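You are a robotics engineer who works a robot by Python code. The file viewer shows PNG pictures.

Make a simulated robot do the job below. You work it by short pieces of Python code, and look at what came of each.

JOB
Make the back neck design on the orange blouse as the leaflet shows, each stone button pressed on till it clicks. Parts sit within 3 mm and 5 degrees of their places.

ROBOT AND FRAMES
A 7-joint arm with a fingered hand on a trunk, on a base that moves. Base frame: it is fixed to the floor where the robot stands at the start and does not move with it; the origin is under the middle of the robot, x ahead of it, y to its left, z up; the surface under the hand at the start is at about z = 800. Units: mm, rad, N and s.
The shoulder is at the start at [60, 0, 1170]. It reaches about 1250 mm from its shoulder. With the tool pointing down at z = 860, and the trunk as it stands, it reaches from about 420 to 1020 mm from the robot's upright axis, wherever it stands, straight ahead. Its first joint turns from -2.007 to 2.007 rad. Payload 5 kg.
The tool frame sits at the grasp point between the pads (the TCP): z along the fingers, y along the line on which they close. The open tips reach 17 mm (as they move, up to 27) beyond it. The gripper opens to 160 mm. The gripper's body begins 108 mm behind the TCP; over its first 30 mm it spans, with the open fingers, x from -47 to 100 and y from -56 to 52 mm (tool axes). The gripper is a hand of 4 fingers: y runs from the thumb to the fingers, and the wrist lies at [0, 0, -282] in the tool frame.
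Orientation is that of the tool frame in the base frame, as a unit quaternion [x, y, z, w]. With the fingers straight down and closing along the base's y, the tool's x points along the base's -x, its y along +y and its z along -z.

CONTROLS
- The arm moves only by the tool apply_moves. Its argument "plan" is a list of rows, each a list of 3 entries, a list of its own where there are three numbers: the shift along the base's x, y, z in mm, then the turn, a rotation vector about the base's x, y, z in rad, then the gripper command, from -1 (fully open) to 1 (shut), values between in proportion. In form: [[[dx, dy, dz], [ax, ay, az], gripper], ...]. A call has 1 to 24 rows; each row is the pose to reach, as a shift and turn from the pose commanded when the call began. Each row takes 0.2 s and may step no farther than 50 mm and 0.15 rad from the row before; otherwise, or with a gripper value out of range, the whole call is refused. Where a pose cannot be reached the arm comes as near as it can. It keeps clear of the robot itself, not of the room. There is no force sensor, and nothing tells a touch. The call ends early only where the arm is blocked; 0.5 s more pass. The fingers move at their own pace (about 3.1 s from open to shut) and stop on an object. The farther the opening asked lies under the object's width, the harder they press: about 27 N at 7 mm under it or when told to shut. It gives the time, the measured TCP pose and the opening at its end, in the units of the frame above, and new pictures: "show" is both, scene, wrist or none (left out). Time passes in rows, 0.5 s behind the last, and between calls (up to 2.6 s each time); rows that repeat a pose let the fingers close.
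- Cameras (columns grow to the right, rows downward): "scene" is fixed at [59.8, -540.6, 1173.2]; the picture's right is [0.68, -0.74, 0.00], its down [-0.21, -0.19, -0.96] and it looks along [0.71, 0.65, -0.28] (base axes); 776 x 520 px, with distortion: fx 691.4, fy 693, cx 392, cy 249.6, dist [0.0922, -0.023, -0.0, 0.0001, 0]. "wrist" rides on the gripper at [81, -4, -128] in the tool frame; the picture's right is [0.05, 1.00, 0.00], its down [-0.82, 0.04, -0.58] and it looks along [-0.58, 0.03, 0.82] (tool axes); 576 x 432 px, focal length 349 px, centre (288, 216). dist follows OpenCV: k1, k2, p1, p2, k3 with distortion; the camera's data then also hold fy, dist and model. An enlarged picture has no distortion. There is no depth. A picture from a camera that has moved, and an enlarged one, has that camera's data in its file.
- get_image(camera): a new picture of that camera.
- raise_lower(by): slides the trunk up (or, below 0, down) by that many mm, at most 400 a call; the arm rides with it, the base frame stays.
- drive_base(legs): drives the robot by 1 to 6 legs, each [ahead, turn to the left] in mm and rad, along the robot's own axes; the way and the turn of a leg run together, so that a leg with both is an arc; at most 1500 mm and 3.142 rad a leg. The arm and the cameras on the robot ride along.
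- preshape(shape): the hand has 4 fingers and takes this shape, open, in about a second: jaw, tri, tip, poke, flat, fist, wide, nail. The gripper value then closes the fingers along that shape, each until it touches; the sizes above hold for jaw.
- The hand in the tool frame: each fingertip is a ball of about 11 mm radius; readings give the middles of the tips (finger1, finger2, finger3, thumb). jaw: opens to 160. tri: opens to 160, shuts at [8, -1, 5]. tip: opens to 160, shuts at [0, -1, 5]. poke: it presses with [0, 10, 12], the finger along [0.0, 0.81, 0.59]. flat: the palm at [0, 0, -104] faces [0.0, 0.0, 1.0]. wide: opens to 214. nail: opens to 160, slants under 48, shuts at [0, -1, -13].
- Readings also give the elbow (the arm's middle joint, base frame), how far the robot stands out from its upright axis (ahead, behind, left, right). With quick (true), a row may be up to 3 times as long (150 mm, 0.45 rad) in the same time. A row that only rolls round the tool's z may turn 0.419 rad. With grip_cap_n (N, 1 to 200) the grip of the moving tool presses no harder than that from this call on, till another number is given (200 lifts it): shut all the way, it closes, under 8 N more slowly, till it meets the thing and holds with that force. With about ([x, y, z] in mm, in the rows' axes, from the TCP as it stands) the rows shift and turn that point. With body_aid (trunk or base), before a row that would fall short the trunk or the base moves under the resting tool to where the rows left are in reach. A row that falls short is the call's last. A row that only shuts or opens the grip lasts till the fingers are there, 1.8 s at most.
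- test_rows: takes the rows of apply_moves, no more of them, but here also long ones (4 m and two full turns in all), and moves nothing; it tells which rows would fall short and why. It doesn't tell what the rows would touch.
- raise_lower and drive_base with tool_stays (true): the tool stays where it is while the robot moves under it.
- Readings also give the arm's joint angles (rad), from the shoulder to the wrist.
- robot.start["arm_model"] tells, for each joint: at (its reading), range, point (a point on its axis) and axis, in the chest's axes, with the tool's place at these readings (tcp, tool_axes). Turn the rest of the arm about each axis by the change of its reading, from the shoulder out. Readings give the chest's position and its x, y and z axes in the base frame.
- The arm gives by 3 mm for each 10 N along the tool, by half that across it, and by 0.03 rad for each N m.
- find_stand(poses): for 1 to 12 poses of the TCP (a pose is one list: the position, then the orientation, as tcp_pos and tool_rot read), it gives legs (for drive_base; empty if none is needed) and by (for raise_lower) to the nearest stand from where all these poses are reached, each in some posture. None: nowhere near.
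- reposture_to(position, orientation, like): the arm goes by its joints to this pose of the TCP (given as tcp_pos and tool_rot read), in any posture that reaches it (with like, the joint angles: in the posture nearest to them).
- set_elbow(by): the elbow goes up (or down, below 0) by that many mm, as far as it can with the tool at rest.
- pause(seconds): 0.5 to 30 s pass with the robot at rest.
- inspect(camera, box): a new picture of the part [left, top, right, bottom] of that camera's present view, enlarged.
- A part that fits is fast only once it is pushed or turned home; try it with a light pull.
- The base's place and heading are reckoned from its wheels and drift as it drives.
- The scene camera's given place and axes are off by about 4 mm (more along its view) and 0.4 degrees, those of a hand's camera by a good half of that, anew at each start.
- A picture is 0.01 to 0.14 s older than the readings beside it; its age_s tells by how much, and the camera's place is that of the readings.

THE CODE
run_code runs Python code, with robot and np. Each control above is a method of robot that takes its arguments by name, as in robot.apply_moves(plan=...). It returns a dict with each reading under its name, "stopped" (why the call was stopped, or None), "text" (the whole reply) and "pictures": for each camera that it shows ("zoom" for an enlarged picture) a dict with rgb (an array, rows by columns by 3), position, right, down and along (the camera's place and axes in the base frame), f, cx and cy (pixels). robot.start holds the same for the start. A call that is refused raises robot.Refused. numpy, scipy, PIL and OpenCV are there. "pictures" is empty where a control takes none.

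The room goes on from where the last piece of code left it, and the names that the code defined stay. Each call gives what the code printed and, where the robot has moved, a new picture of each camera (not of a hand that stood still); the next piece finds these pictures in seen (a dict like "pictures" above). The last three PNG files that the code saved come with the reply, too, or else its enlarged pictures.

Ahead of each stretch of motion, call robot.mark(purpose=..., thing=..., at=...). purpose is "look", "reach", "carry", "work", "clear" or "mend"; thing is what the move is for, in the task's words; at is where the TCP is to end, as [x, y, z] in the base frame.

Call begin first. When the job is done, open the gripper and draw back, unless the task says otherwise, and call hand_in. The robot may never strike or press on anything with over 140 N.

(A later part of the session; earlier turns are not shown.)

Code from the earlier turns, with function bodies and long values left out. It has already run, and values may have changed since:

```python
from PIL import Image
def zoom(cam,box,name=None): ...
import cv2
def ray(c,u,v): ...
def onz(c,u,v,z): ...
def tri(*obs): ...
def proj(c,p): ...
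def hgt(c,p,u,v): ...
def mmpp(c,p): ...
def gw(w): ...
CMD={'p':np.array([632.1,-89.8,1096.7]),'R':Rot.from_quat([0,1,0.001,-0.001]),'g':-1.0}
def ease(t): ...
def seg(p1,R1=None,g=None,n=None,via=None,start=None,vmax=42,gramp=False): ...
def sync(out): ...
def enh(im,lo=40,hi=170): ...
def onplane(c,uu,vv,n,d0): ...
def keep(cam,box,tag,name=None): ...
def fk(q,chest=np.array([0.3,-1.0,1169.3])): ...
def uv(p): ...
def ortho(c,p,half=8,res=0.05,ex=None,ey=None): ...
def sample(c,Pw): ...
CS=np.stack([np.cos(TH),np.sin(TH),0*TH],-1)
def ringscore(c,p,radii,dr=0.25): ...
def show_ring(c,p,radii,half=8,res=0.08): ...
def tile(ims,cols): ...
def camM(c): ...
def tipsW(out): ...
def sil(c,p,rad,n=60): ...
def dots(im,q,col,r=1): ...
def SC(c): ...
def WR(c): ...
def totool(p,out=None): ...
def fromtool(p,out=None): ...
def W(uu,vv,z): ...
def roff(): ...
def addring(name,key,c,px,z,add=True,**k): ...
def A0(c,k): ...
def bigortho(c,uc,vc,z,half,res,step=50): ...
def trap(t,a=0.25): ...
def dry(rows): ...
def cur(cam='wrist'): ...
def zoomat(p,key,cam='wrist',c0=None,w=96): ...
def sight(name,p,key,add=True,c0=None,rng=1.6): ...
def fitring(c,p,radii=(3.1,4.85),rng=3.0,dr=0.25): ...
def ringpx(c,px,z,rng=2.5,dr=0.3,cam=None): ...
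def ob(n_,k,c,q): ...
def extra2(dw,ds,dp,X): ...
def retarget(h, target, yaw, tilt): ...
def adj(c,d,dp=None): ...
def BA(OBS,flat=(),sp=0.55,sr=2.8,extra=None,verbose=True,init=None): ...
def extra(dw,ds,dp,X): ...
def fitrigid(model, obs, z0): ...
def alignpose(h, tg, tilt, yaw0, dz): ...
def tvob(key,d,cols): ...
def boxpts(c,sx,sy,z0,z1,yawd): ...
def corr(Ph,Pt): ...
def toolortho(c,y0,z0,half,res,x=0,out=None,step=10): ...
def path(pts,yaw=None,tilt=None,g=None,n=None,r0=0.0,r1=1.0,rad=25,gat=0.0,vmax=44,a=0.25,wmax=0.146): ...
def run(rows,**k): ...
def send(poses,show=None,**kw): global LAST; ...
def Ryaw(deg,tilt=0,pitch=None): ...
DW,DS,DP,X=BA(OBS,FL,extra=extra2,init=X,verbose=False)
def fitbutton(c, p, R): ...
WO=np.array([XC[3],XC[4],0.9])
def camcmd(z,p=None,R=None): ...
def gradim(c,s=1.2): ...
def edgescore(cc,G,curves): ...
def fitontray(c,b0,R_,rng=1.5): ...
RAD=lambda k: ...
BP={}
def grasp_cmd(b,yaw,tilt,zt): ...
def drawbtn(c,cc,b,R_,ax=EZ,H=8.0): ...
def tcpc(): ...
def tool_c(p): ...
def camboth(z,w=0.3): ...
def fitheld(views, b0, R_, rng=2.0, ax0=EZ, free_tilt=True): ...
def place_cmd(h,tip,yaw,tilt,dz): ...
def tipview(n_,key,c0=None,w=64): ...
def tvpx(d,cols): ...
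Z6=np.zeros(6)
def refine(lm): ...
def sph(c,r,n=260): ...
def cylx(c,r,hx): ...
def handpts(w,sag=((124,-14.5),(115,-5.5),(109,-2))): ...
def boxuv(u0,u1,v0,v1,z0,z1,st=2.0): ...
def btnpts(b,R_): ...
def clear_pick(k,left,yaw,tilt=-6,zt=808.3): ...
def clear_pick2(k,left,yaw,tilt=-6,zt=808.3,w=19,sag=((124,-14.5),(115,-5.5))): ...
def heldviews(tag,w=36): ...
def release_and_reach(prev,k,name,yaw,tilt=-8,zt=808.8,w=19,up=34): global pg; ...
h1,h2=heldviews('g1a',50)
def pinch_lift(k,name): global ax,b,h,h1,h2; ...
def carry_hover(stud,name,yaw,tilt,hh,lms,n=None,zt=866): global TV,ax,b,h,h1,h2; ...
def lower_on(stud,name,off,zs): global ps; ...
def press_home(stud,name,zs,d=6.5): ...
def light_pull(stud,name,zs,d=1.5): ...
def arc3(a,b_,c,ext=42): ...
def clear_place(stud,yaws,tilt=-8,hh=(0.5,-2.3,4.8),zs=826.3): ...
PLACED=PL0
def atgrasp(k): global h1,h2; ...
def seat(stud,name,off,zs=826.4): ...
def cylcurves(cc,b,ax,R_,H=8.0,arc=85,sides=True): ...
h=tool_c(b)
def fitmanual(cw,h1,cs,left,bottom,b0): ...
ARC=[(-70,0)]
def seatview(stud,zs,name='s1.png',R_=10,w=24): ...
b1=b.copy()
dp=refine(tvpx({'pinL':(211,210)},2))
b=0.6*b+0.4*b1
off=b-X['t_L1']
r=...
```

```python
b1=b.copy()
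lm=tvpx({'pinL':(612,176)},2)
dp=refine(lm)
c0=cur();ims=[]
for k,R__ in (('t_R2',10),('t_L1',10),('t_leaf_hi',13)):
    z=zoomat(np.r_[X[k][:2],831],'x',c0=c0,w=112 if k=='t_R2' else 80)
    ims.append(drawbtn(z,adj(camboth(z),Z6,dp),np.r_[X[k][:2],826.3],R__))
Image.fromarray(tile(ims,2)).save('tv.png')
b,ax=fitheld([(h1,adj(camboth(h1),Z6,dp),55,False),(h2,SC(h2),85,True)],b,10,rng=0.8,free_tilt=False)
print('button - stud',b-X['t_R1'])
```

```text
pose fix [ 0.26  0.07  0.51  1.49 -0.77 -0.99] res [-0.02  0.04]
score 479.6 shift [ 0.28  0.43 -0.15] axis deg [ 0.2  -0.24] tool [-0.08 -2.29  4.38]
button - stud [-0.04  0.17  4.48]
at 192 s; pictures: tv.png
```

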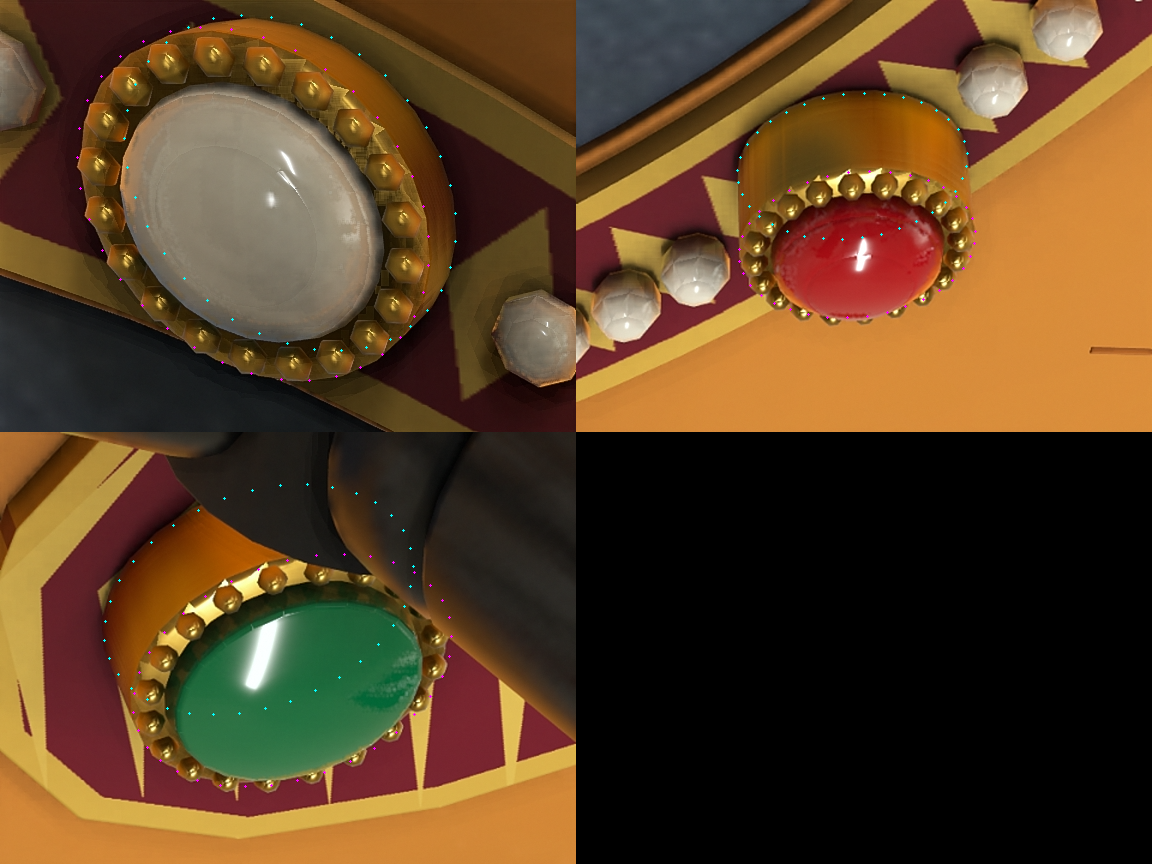

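```python
x=seat('t_R1','red stone button',[-0.15,0.2])
```

```text
t 193.0 tcp [652.4, 256.9, 832.1] err [ 1.35 -2.48  1.95] roterr(mrad) [ 5.32 -3.45  1.02] w 11.4 tips [0.1, 16.9, -12.4] [0.6, -19.6, -14.3]
[[30.3, 94.8, 5.6], [0.1, 16.9, -12.4], [-29.6, 95.6, 3.5], [0.6, -19.6, -14.3]]
t_R1 side -0.17 above seat 0.64 score 266
t 193.9 tcp [652.9, 256.6, 830.3] err [ 1.85 -2.78  6.65] roterr(mrad) [-1.05  1.7   2.77] w 12.1 tips [-0.2, 17.0, -12.4] [0.6, -19.6, -14.3]
[[29.9, 94.8, 4.4], [-0.2, 17.0, -12.4], [-29.6, 95.6, 3.5], [0.6, -19.6, -14.3]]
t_R1 side -0.18 above seat -0.15 score 223
t 194.8 tcp [652.6, 256.7, 832.9] err [ 1.55 -2.68  1.25] roterr(mrad) [-2.28  3.27  2.88] w 10.9 tips [-0.3, 15.7, -11.1] [0.6, -19.6, -14.3]
[[30.4, 94.2, 3.8], [-0.3, 15.7, -11.1], [-29.6, 93.3, 5.5], [0.6, -19.6, -14.3]]
t_R1 side -0.18 above seat -0.12 score 231
at 195 s; pictures: scene, wrist, s1.png, s2.png, s3.png
```

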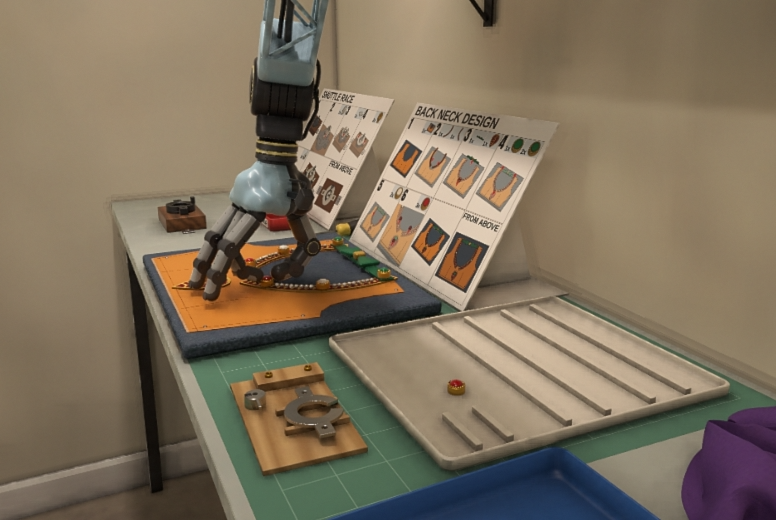

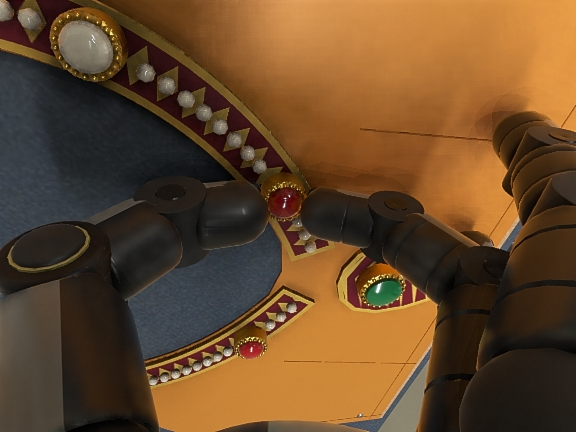

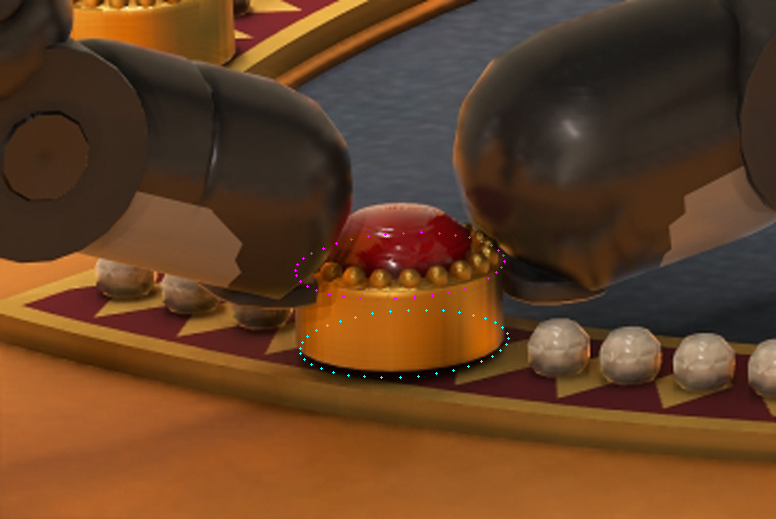

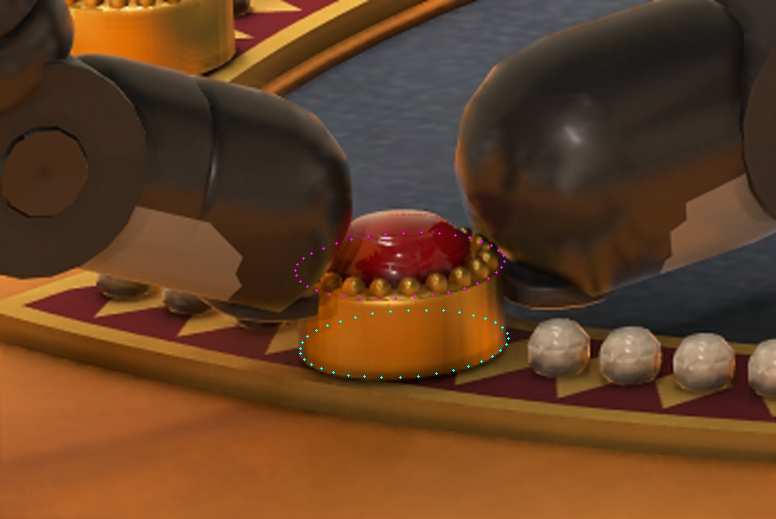

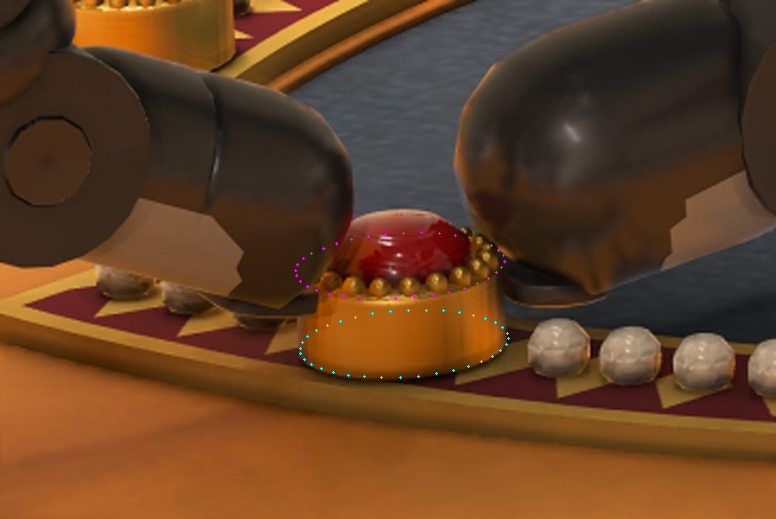

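```python
PLACED['t_R1']=(826.3,10)
z2=keep('scene',[345,322,485,416],'S')
b_,s=fitontray(z2,BP['R3'],10);print(b_-BP['R3'],round(s));BP['R3']=b_
r=release_and_reach('red stone button','R3','red stone button',18)
atgrasp('R3');seatview('t_R1',826.4,'s2.png');
```

```text
[-0.01 -0.01  0.  ] 260
t 196.5 tcp [651.7, 257.1, 835.9] err [ 0.65 -2.28  1.25] roterr(mrad) [-0.91  4.52 -0.01] w 19.6 tips [0.2, 20.0, -9.7] [0.2, -23.1, -14.3]
16
t 200.1 tcp [612.3, -130.1, 809.2] err [ 1.6  -2.31  1.3 ] roterr(mrad) [ 6.1   1.29 -2.04] w 19.6 tips [0.2, 20.0, -9.7] [0.2, -23.1, -14.3]
[[30.0, 120.8, -11.2], [0.2, 20.0, -9.7], [-29.6, 122.0, -12.6], [0.2, -23.1, -14.3]]
t_R1 side -0.14 above seat -0.11 score 277
at 200 s; pictures: scene, wrist, w.png, s1.png, s2.png
```

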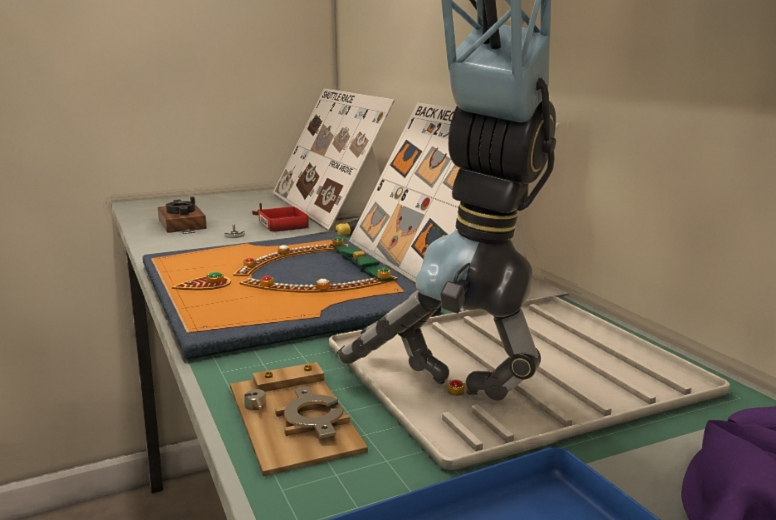

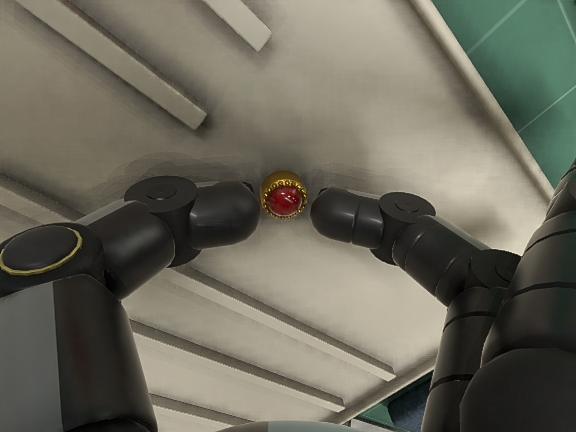

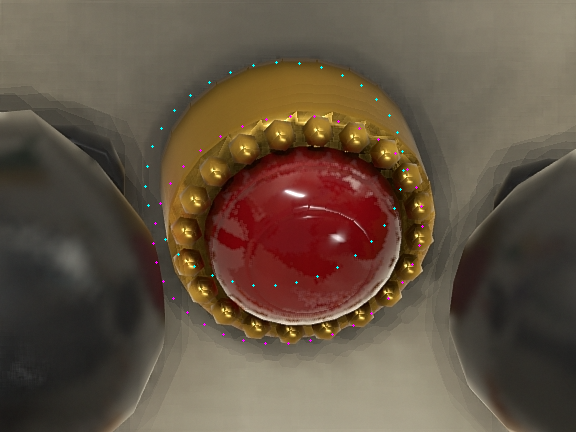

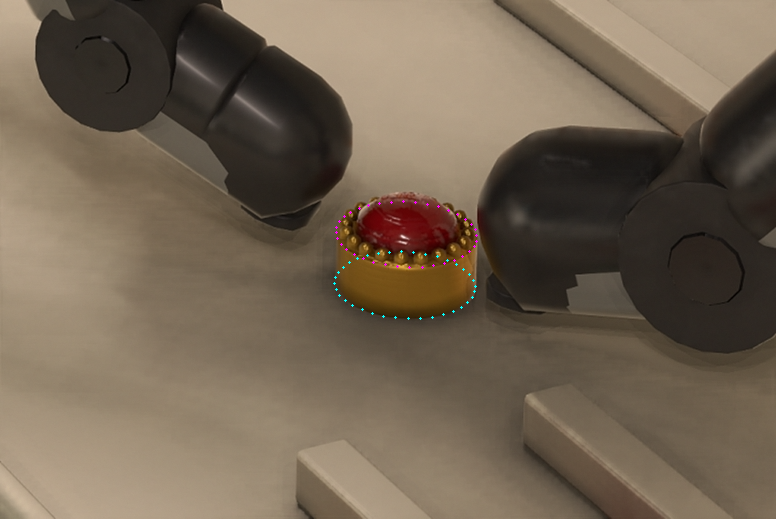

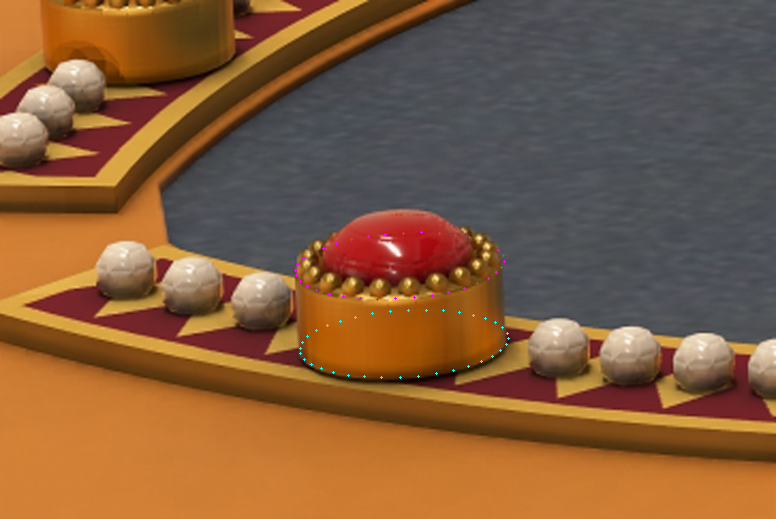

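```python
r=pinch_lift('R3','red stone button');hl=h.copy()
if 9.3<r['grip_width']<12.8 and np.linalg.norm(h-[0.5,-2.3,5.0])<2.5:
    r=carry_hover('t_leaf_lo','red stone button',11,-8,0.3*h+0.7*np.array([0.5,-2.3,5.1]),['pinL','pinL3','pin2','pinR'],zt=860)
```

```text
t 202.4 tcp [611.5, -130.3, 850.1] err [ 0.8  -2.51  2.2 ] roterr(mrad) [ 1.85  2.64 -1.86] w 11.5 tips [0.7, 15.8, -12.3] [0.2, -20.4, -13.5]
[[29.8, 107.2, -1.1], [0.7, 15.8, -12.3], [-30.0, 97.4, 3.3], [0.2, -20.4, -13.5]]
score 385.0 shift [-0.22  0.62 -0.4 ] axis deg [ 0.3  -0.54] tool [ 0.73 -2.39  5.42]
17 every row is in reach
t 206.1 tcp [578.7, 346.0, 839.6] err [ 0.64 -1.28  0.95] roterr(mrad) [ 1.41 -2.88 -5.44] w 11.2 tips [-0.5, 15.7, -10.7] [0.2, -20.4, -13.5]
[[30.1, 106.0, 0.2], [-0.5, 15.7, -10.7], [-30.1, 94.9, 4.9], [0.2, -20.4, -13.5]]
score 414.9 shift [ 0.69  0.39 -1.17] axis deg [ 0.02 -0.06] tool [-0.18 -2.24  6.39]
button - stud [0.69 0.39 2.33]
['pinL']
at 206 s; pictures: scene, wrist, w.png, s1.png, tv.png
```

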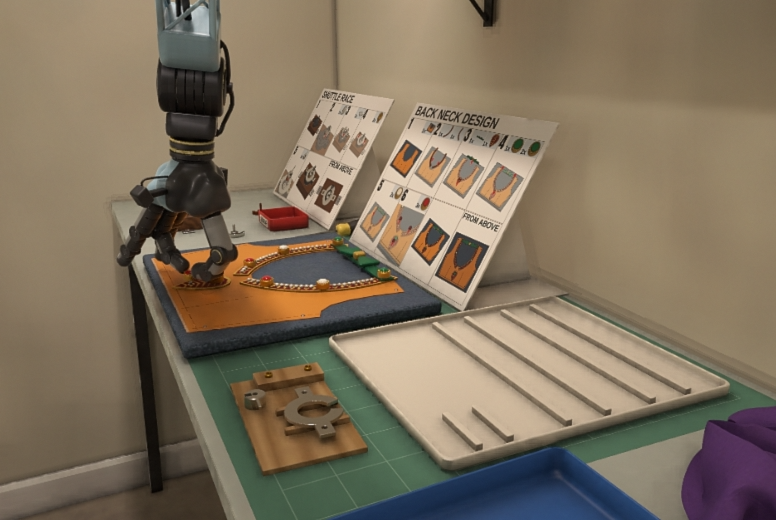

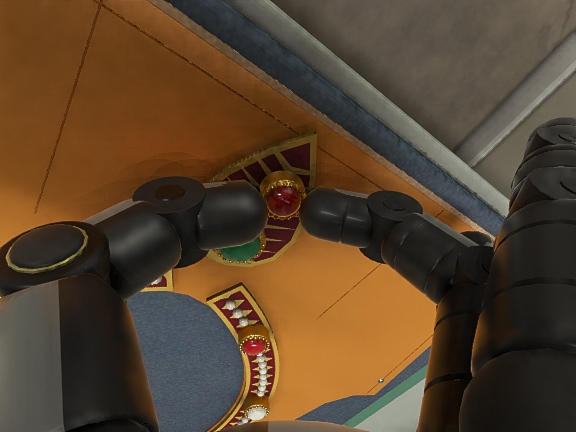

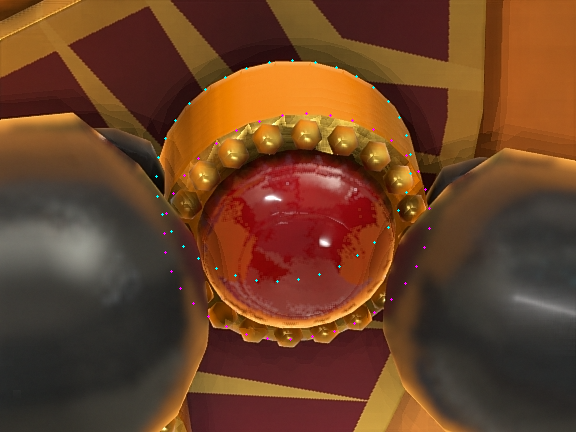

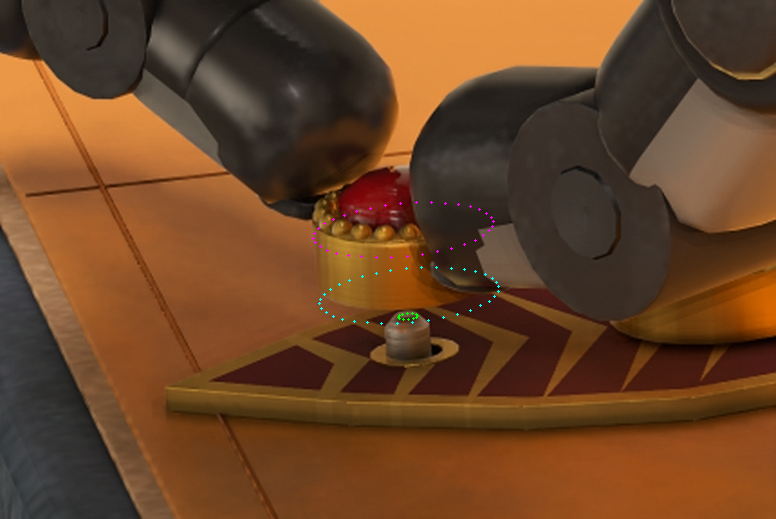

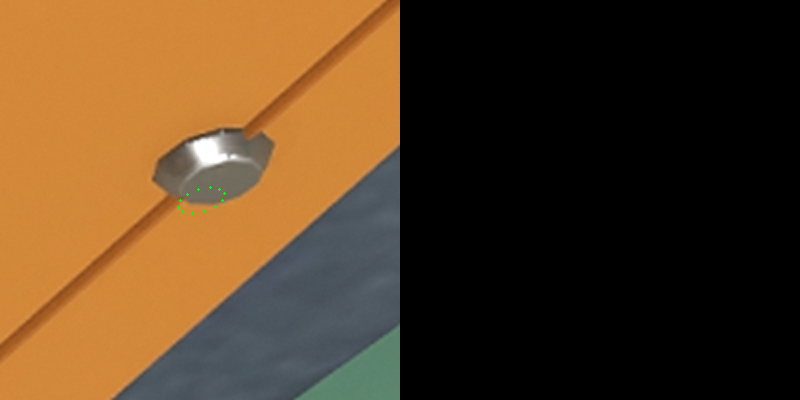

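```python
dp=refine(tvpx({'pinL':(221,183)},2))
cw=adj(camboth(h1),Z6,dp);cs=SC(h2)
for c_ in (camboth(h1),cw):
    b=fitmanual(c_,h1,cs,318,309,tcpc()+CMD['R'].apply(h));print('button - stud',b-X['t_leaf_lo'],tool_c(b))
im=drawbtn(h2,cs,b,10);dots(im,proj(cs,X['t_leaf_lo']+CS[::6]*1.1),(0,255,0),1)
Image.fromarray(cv2.resize(im[150:400,270:540],None,fx=3,fy=3,interpolation=cv2.INTER_CUBIC)).save('s1.png');Image.fromarray(drawbtn(h1,cw,b,10)).save('w.png')
c0=cur();ims=[]
for k,R__ in (('t_L1',10),('t_leaf_hi',13)):
    z=zoomat(np.r_[X[k][:2],831],'x',c0=c0,w=80)
    ims.append(drawbtn(z,adj(camboth(z),Z6,dp),np.r_[X[k][:2],826.3],R__))
Image.fromarray(tile(ims,2)).save('tv.png')
```

```text
pose fix [ 0.37 -0.42  0.23  0.26 -0.67 -2.42] res [-0.05  0.04]
-26.085771305084556
button - stud [-0.13 -0.06  4.06] [ 0.7  -2.29  4.64]
-36.93362480550275
button - stud [ 0.19 -0.43  4.31] [ 0.46 -2.67  4.33]
at 206 s; pictures: s1.png, w.png, tv.png
```

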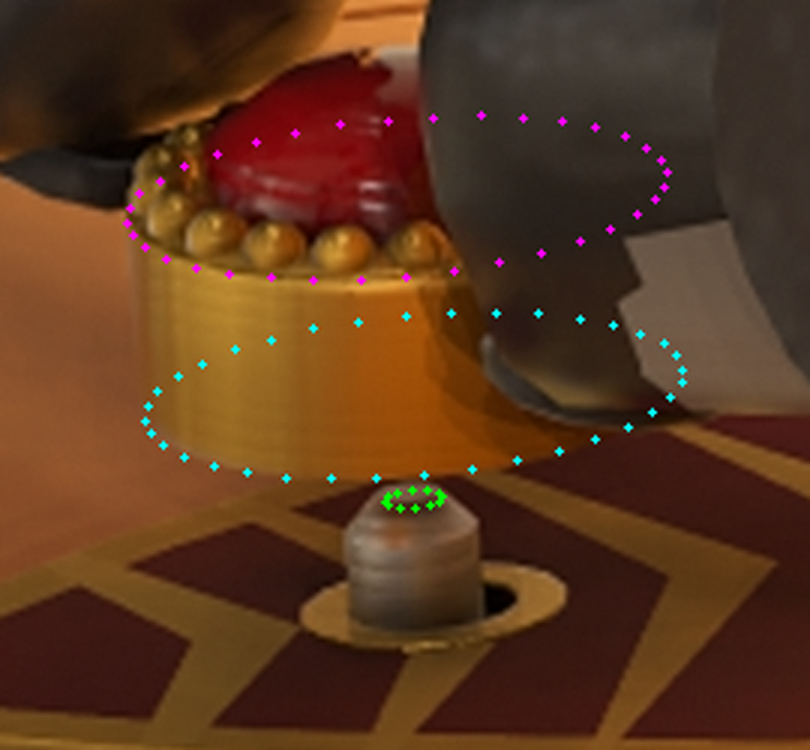

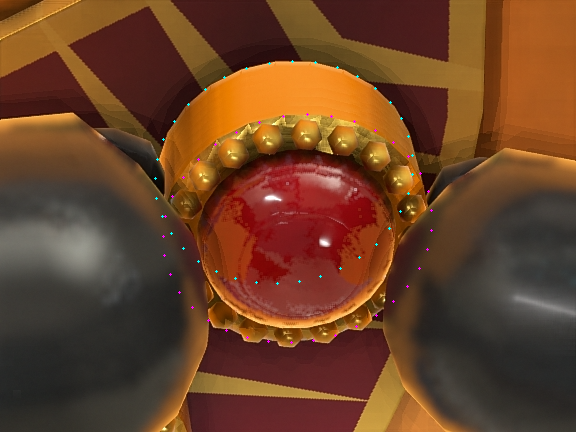

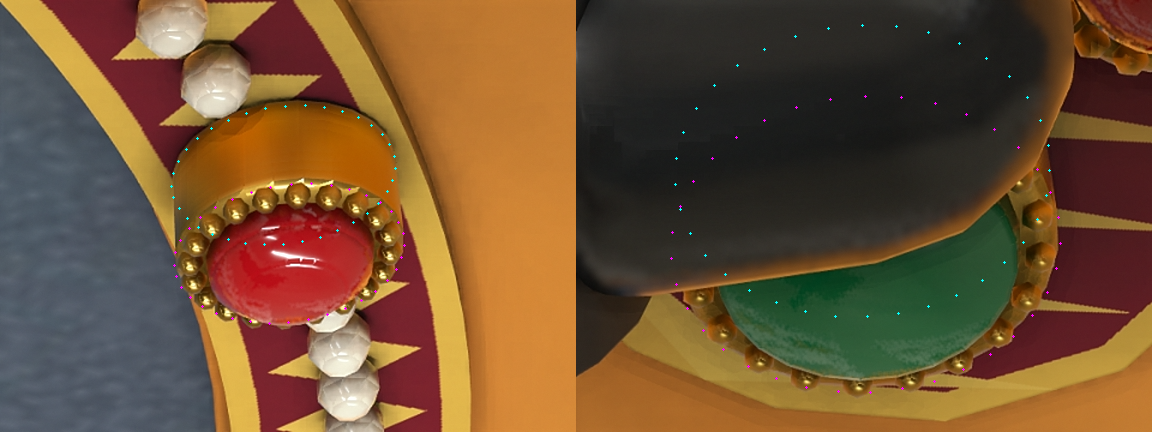

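```python
ARC[0]=(-70,5)
b=X['t_leaf_lo']+[0,-0.2,4.2]
x=seat('t_leaf_lo','red stone button',[0.0,-0.2])
```

```text
t 207.0 tcp [580.7, 344.9, 832.7] err [ 2.64 -2.58  2.43] roterr(mrad) [ 1.42 -3.02 -3.45] w 11.1 tips [-0.5, 15.7, -10.7] [0.2, -20.4, -13.5]
[[30.1, 106.0, 0.2], [-0.5, 15.7, -10.7], [-30.1, 94.9, 4.9], [0.2, -20.4, -13.5]]
t_leaf_lo side 0.24 above seat 0.78 score 241
t 207.8 tcp [579.6, 345.0, 830.4] err [ 1.54 -2.48  6.63] roterr(mrad) [ 3.58 -4.67 -5.59] w 11.1 tips [-0.5, 15.7, -10.7] [0.2, -19.4, -14.7]
[[30.0, 104.2, 0.9], [-0.5, 15.7, -10.7], [-30.3, 95.6, 4.1], [0.2, -19.4, -14.7]]
t_leaf_lo side -0.24 above seat -0.06 score 199
t 208.7 tcp [579.1, 344.8, 832.7] err [ 1.04 -2.68  0.93] roterr(mrad) [ 1.04  0.96 -3.17] w 10.1 tips [-0.5, 15.7, -10.7] [-0.7, -19.4, -14.6]
[[29.9, 104.6, 0.8], [-0.5, 15.7, -10.7], [-30.5, 93.4, 4.8], [-0.7, -19.4, -14.6]]
t_leaf_lo side -0.22 above seat -0.06 score 195
at 209 s; pictures: scene, wrist, s1.png, s2.png, s3.png
```

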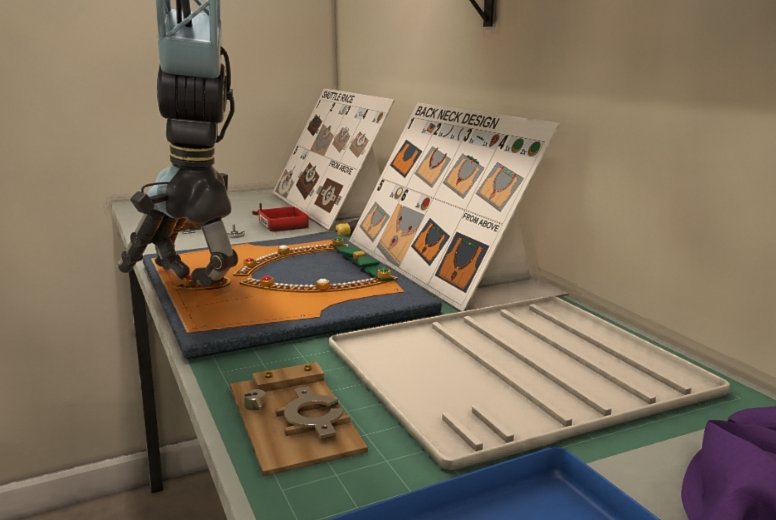

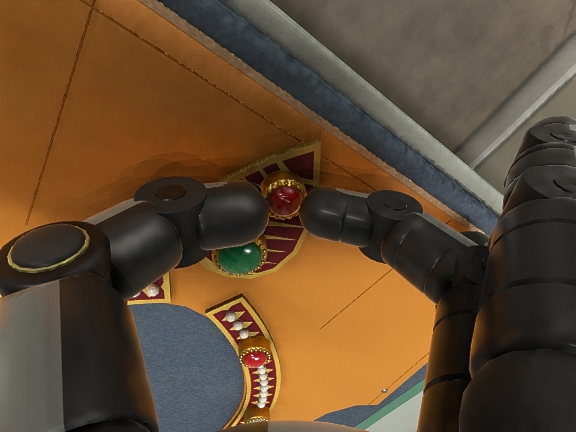

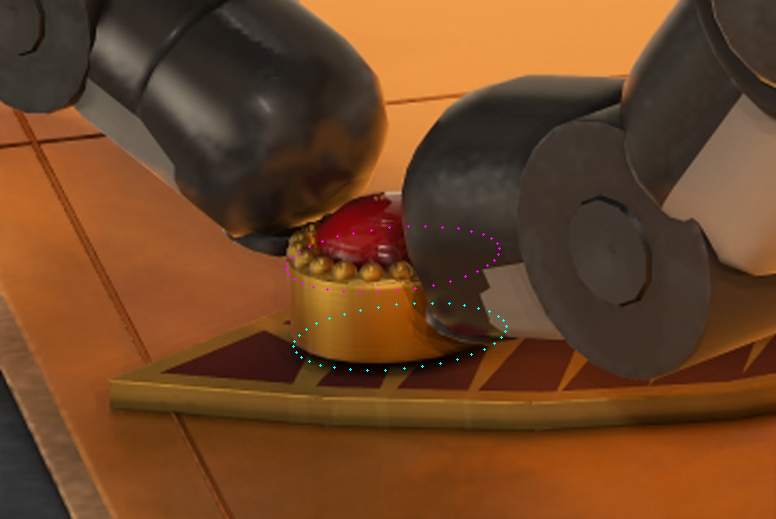

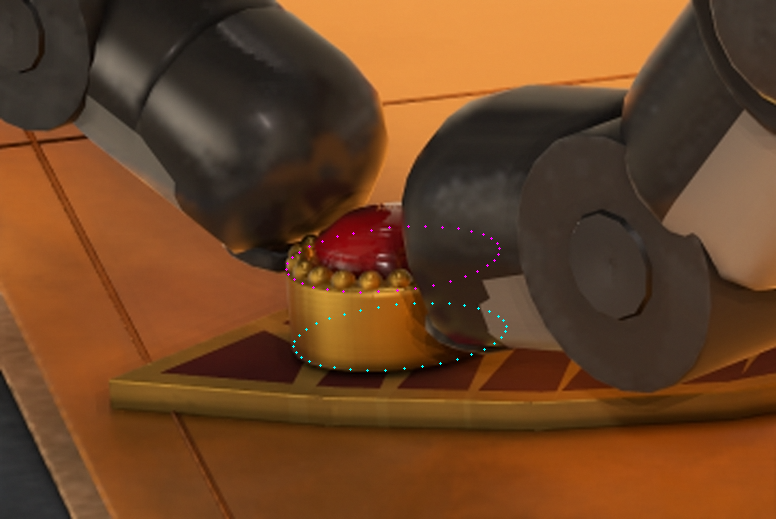

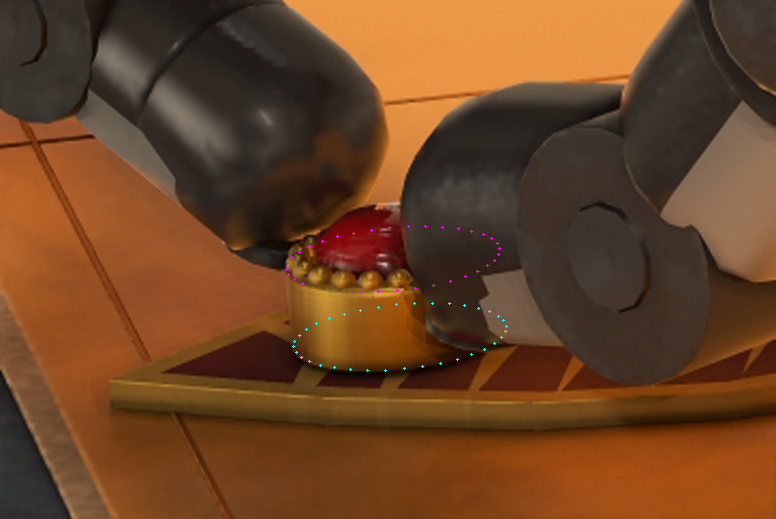

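```python
p0=CMD['p'].copy();pe=p0+[-45,-25,170]
robot.mark(purpose='clear',thing='red stone button',at=list(map(float,pe+WO)))
r=send([(p0,CMD['R'],gw(19)),(p0+[0,0,3],CMD['R'],gw(19))],grip_cap_n=8)
if not r['stopped'] and r['grip_width']>16.5:
    rows=path([p0+[0,0,70],pe],11,0,-1.0,n=12,r0=0.35,r1=1.0,rad=30,gat=0.35)
    print(send(rows,test=True).split('\n')[0]);r=run(rows,grip_cap_n=200);print(r['fingertips'])
zoom('scene',[160,225,410,335],'s1.png');
```

```text
t 210.2 tcp [580.3, 344.7, 836.2] err [ 2.24 -2.78  1.43] roterr(mrad) [ 1.04  0.96 -3.17] w 19.6 tips [-0.5, 21.2, -10.9] [-0.4, -22.3, -13.9]
every row is in reach
t 213.1 tcp [535.3, 319.2, 1003.6] err [ 2.24 -3.28  1.83] roterr(mrad) [ 1.99  0.19 -1.61] w 139.3 tips [-0.1, 84.1, 7.1] [-0.6, -83.2, 4.6]
[[30.3, 124.1, -15.5], [-0.1, 84.1, 7.1], [-29.7, 122.1, -13.4], [-0.6, -83.2, 4.6]]
at 213 s; pictures: scene, wrist, s1.png
```

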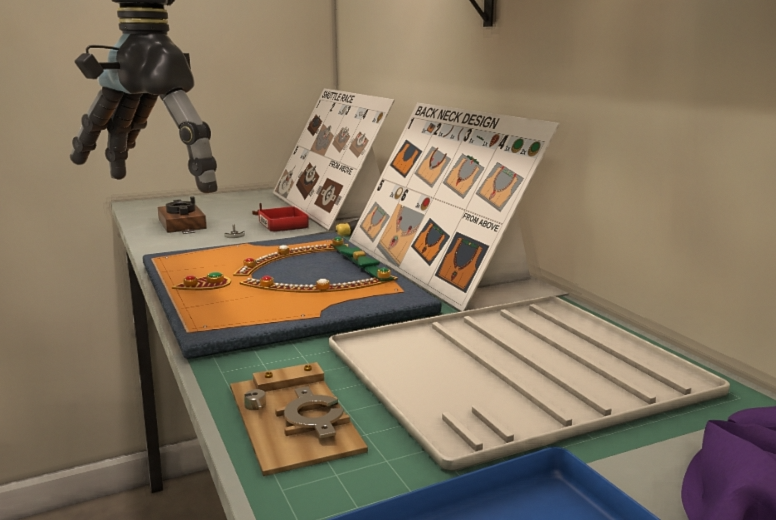

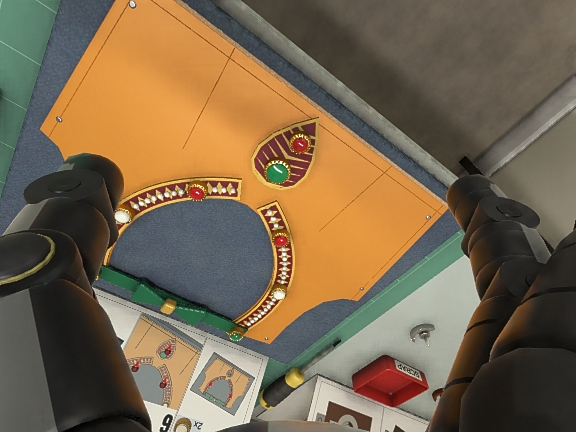

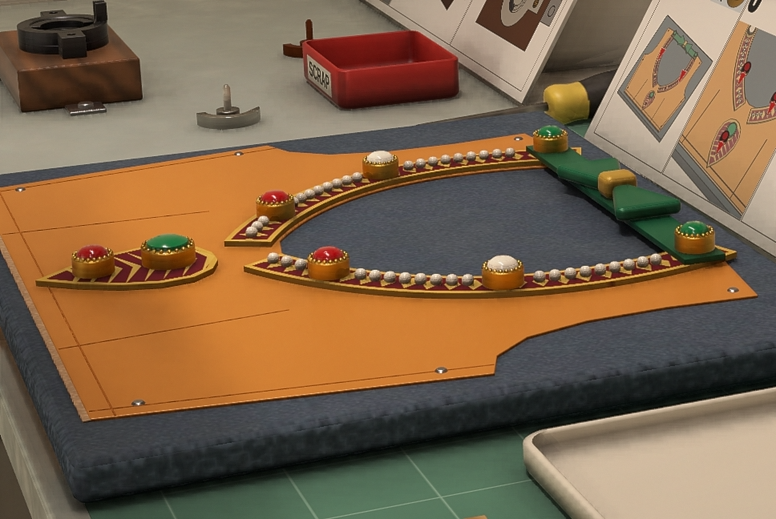

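```python
PLACED['t_leaf_lo']=(826.3,10);ARC[0]=85;ims=[]
for k,(zs,R__) in PLACED.items():
    seatview(k,zs,'t.png',R__,w=20 if R__==10 else 24)
    ims.append(cv2.resize(np.array(Image.open('t.png'))[90:450,170:620],None,fx=0.8,fy=0.8,interpolation=cv2.INTER_AREA))
Image.fromarray(tile(ims,4)).save('all.png')
s0=robot.start['pictures']['scene']['rgb'];s1=cur('scene')['rgb']
Image.fromarray(np.vstack([s0,s1])).save('cmp.png')
zoom('wrist',[90,100,350,350],'w.png');
import os;os.remove('t.png')
```

```text
t_leaf_hi side -0.07 above seat 0.07 score 262
t_R3 side -0.02 above seat -0.02 score 254
t_L3 side -0.06 above seat -0.03 score 270
t_L2 side -0.11 above seat 0.04 score 269
t_R2 side -0.05 above seat -0.06 score 280
t_L1 side -0.12 above seat 0.07 score 259
t_R1 side -0.14 above seat -0.01 score 278
t_leaf_lo side -0.20 above seat 0.04 score 255
at 213 s; pictures: all.png, cmp.png, w.png
```

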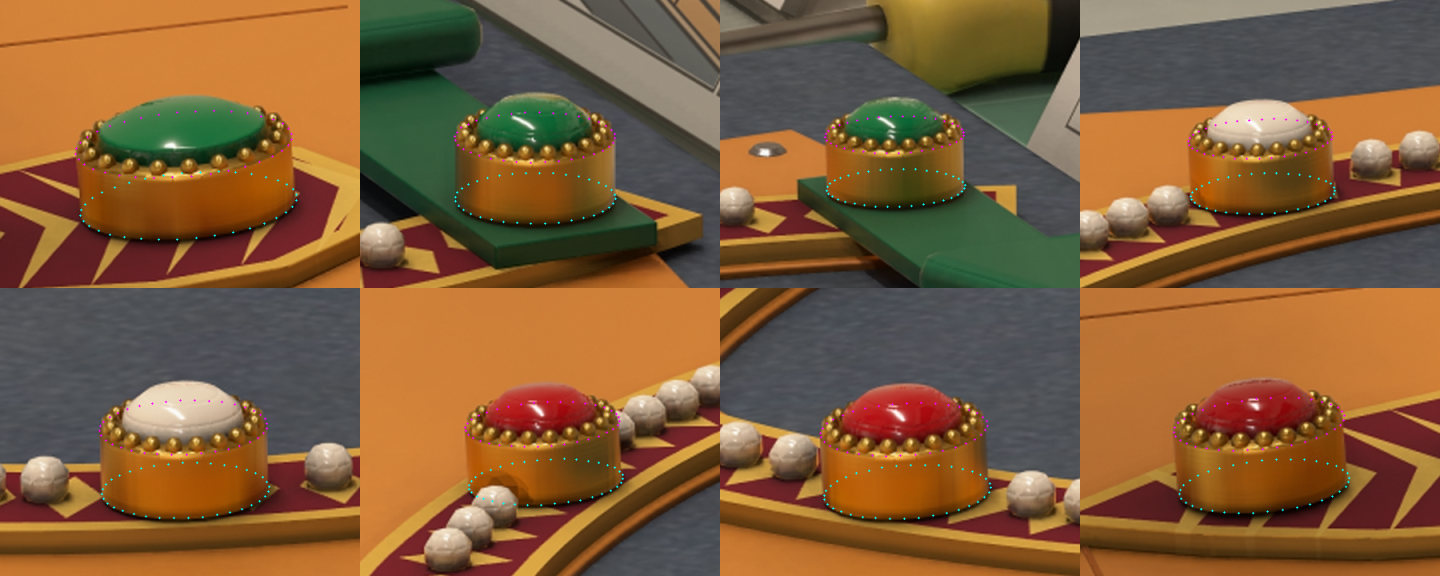

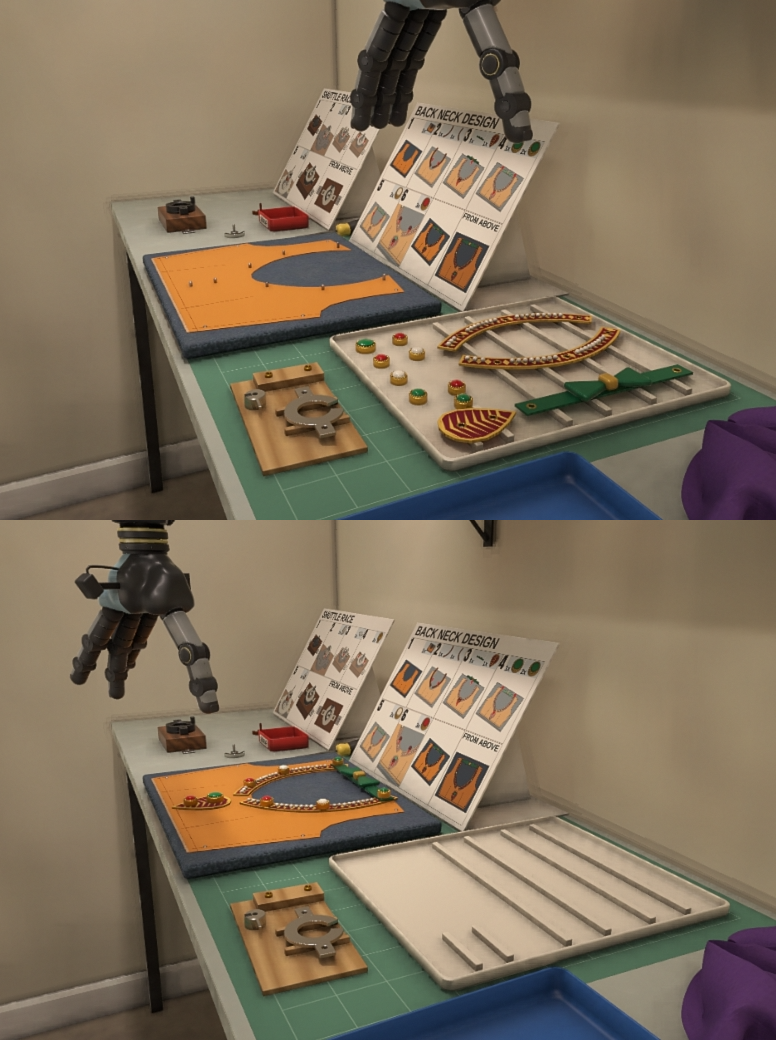

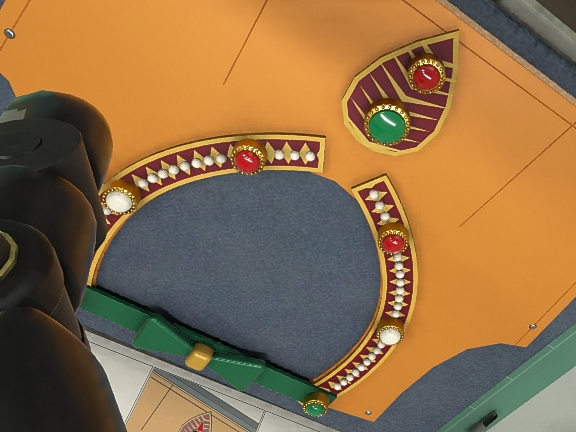

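Request:
hand_in()

```text
Handed in.
```

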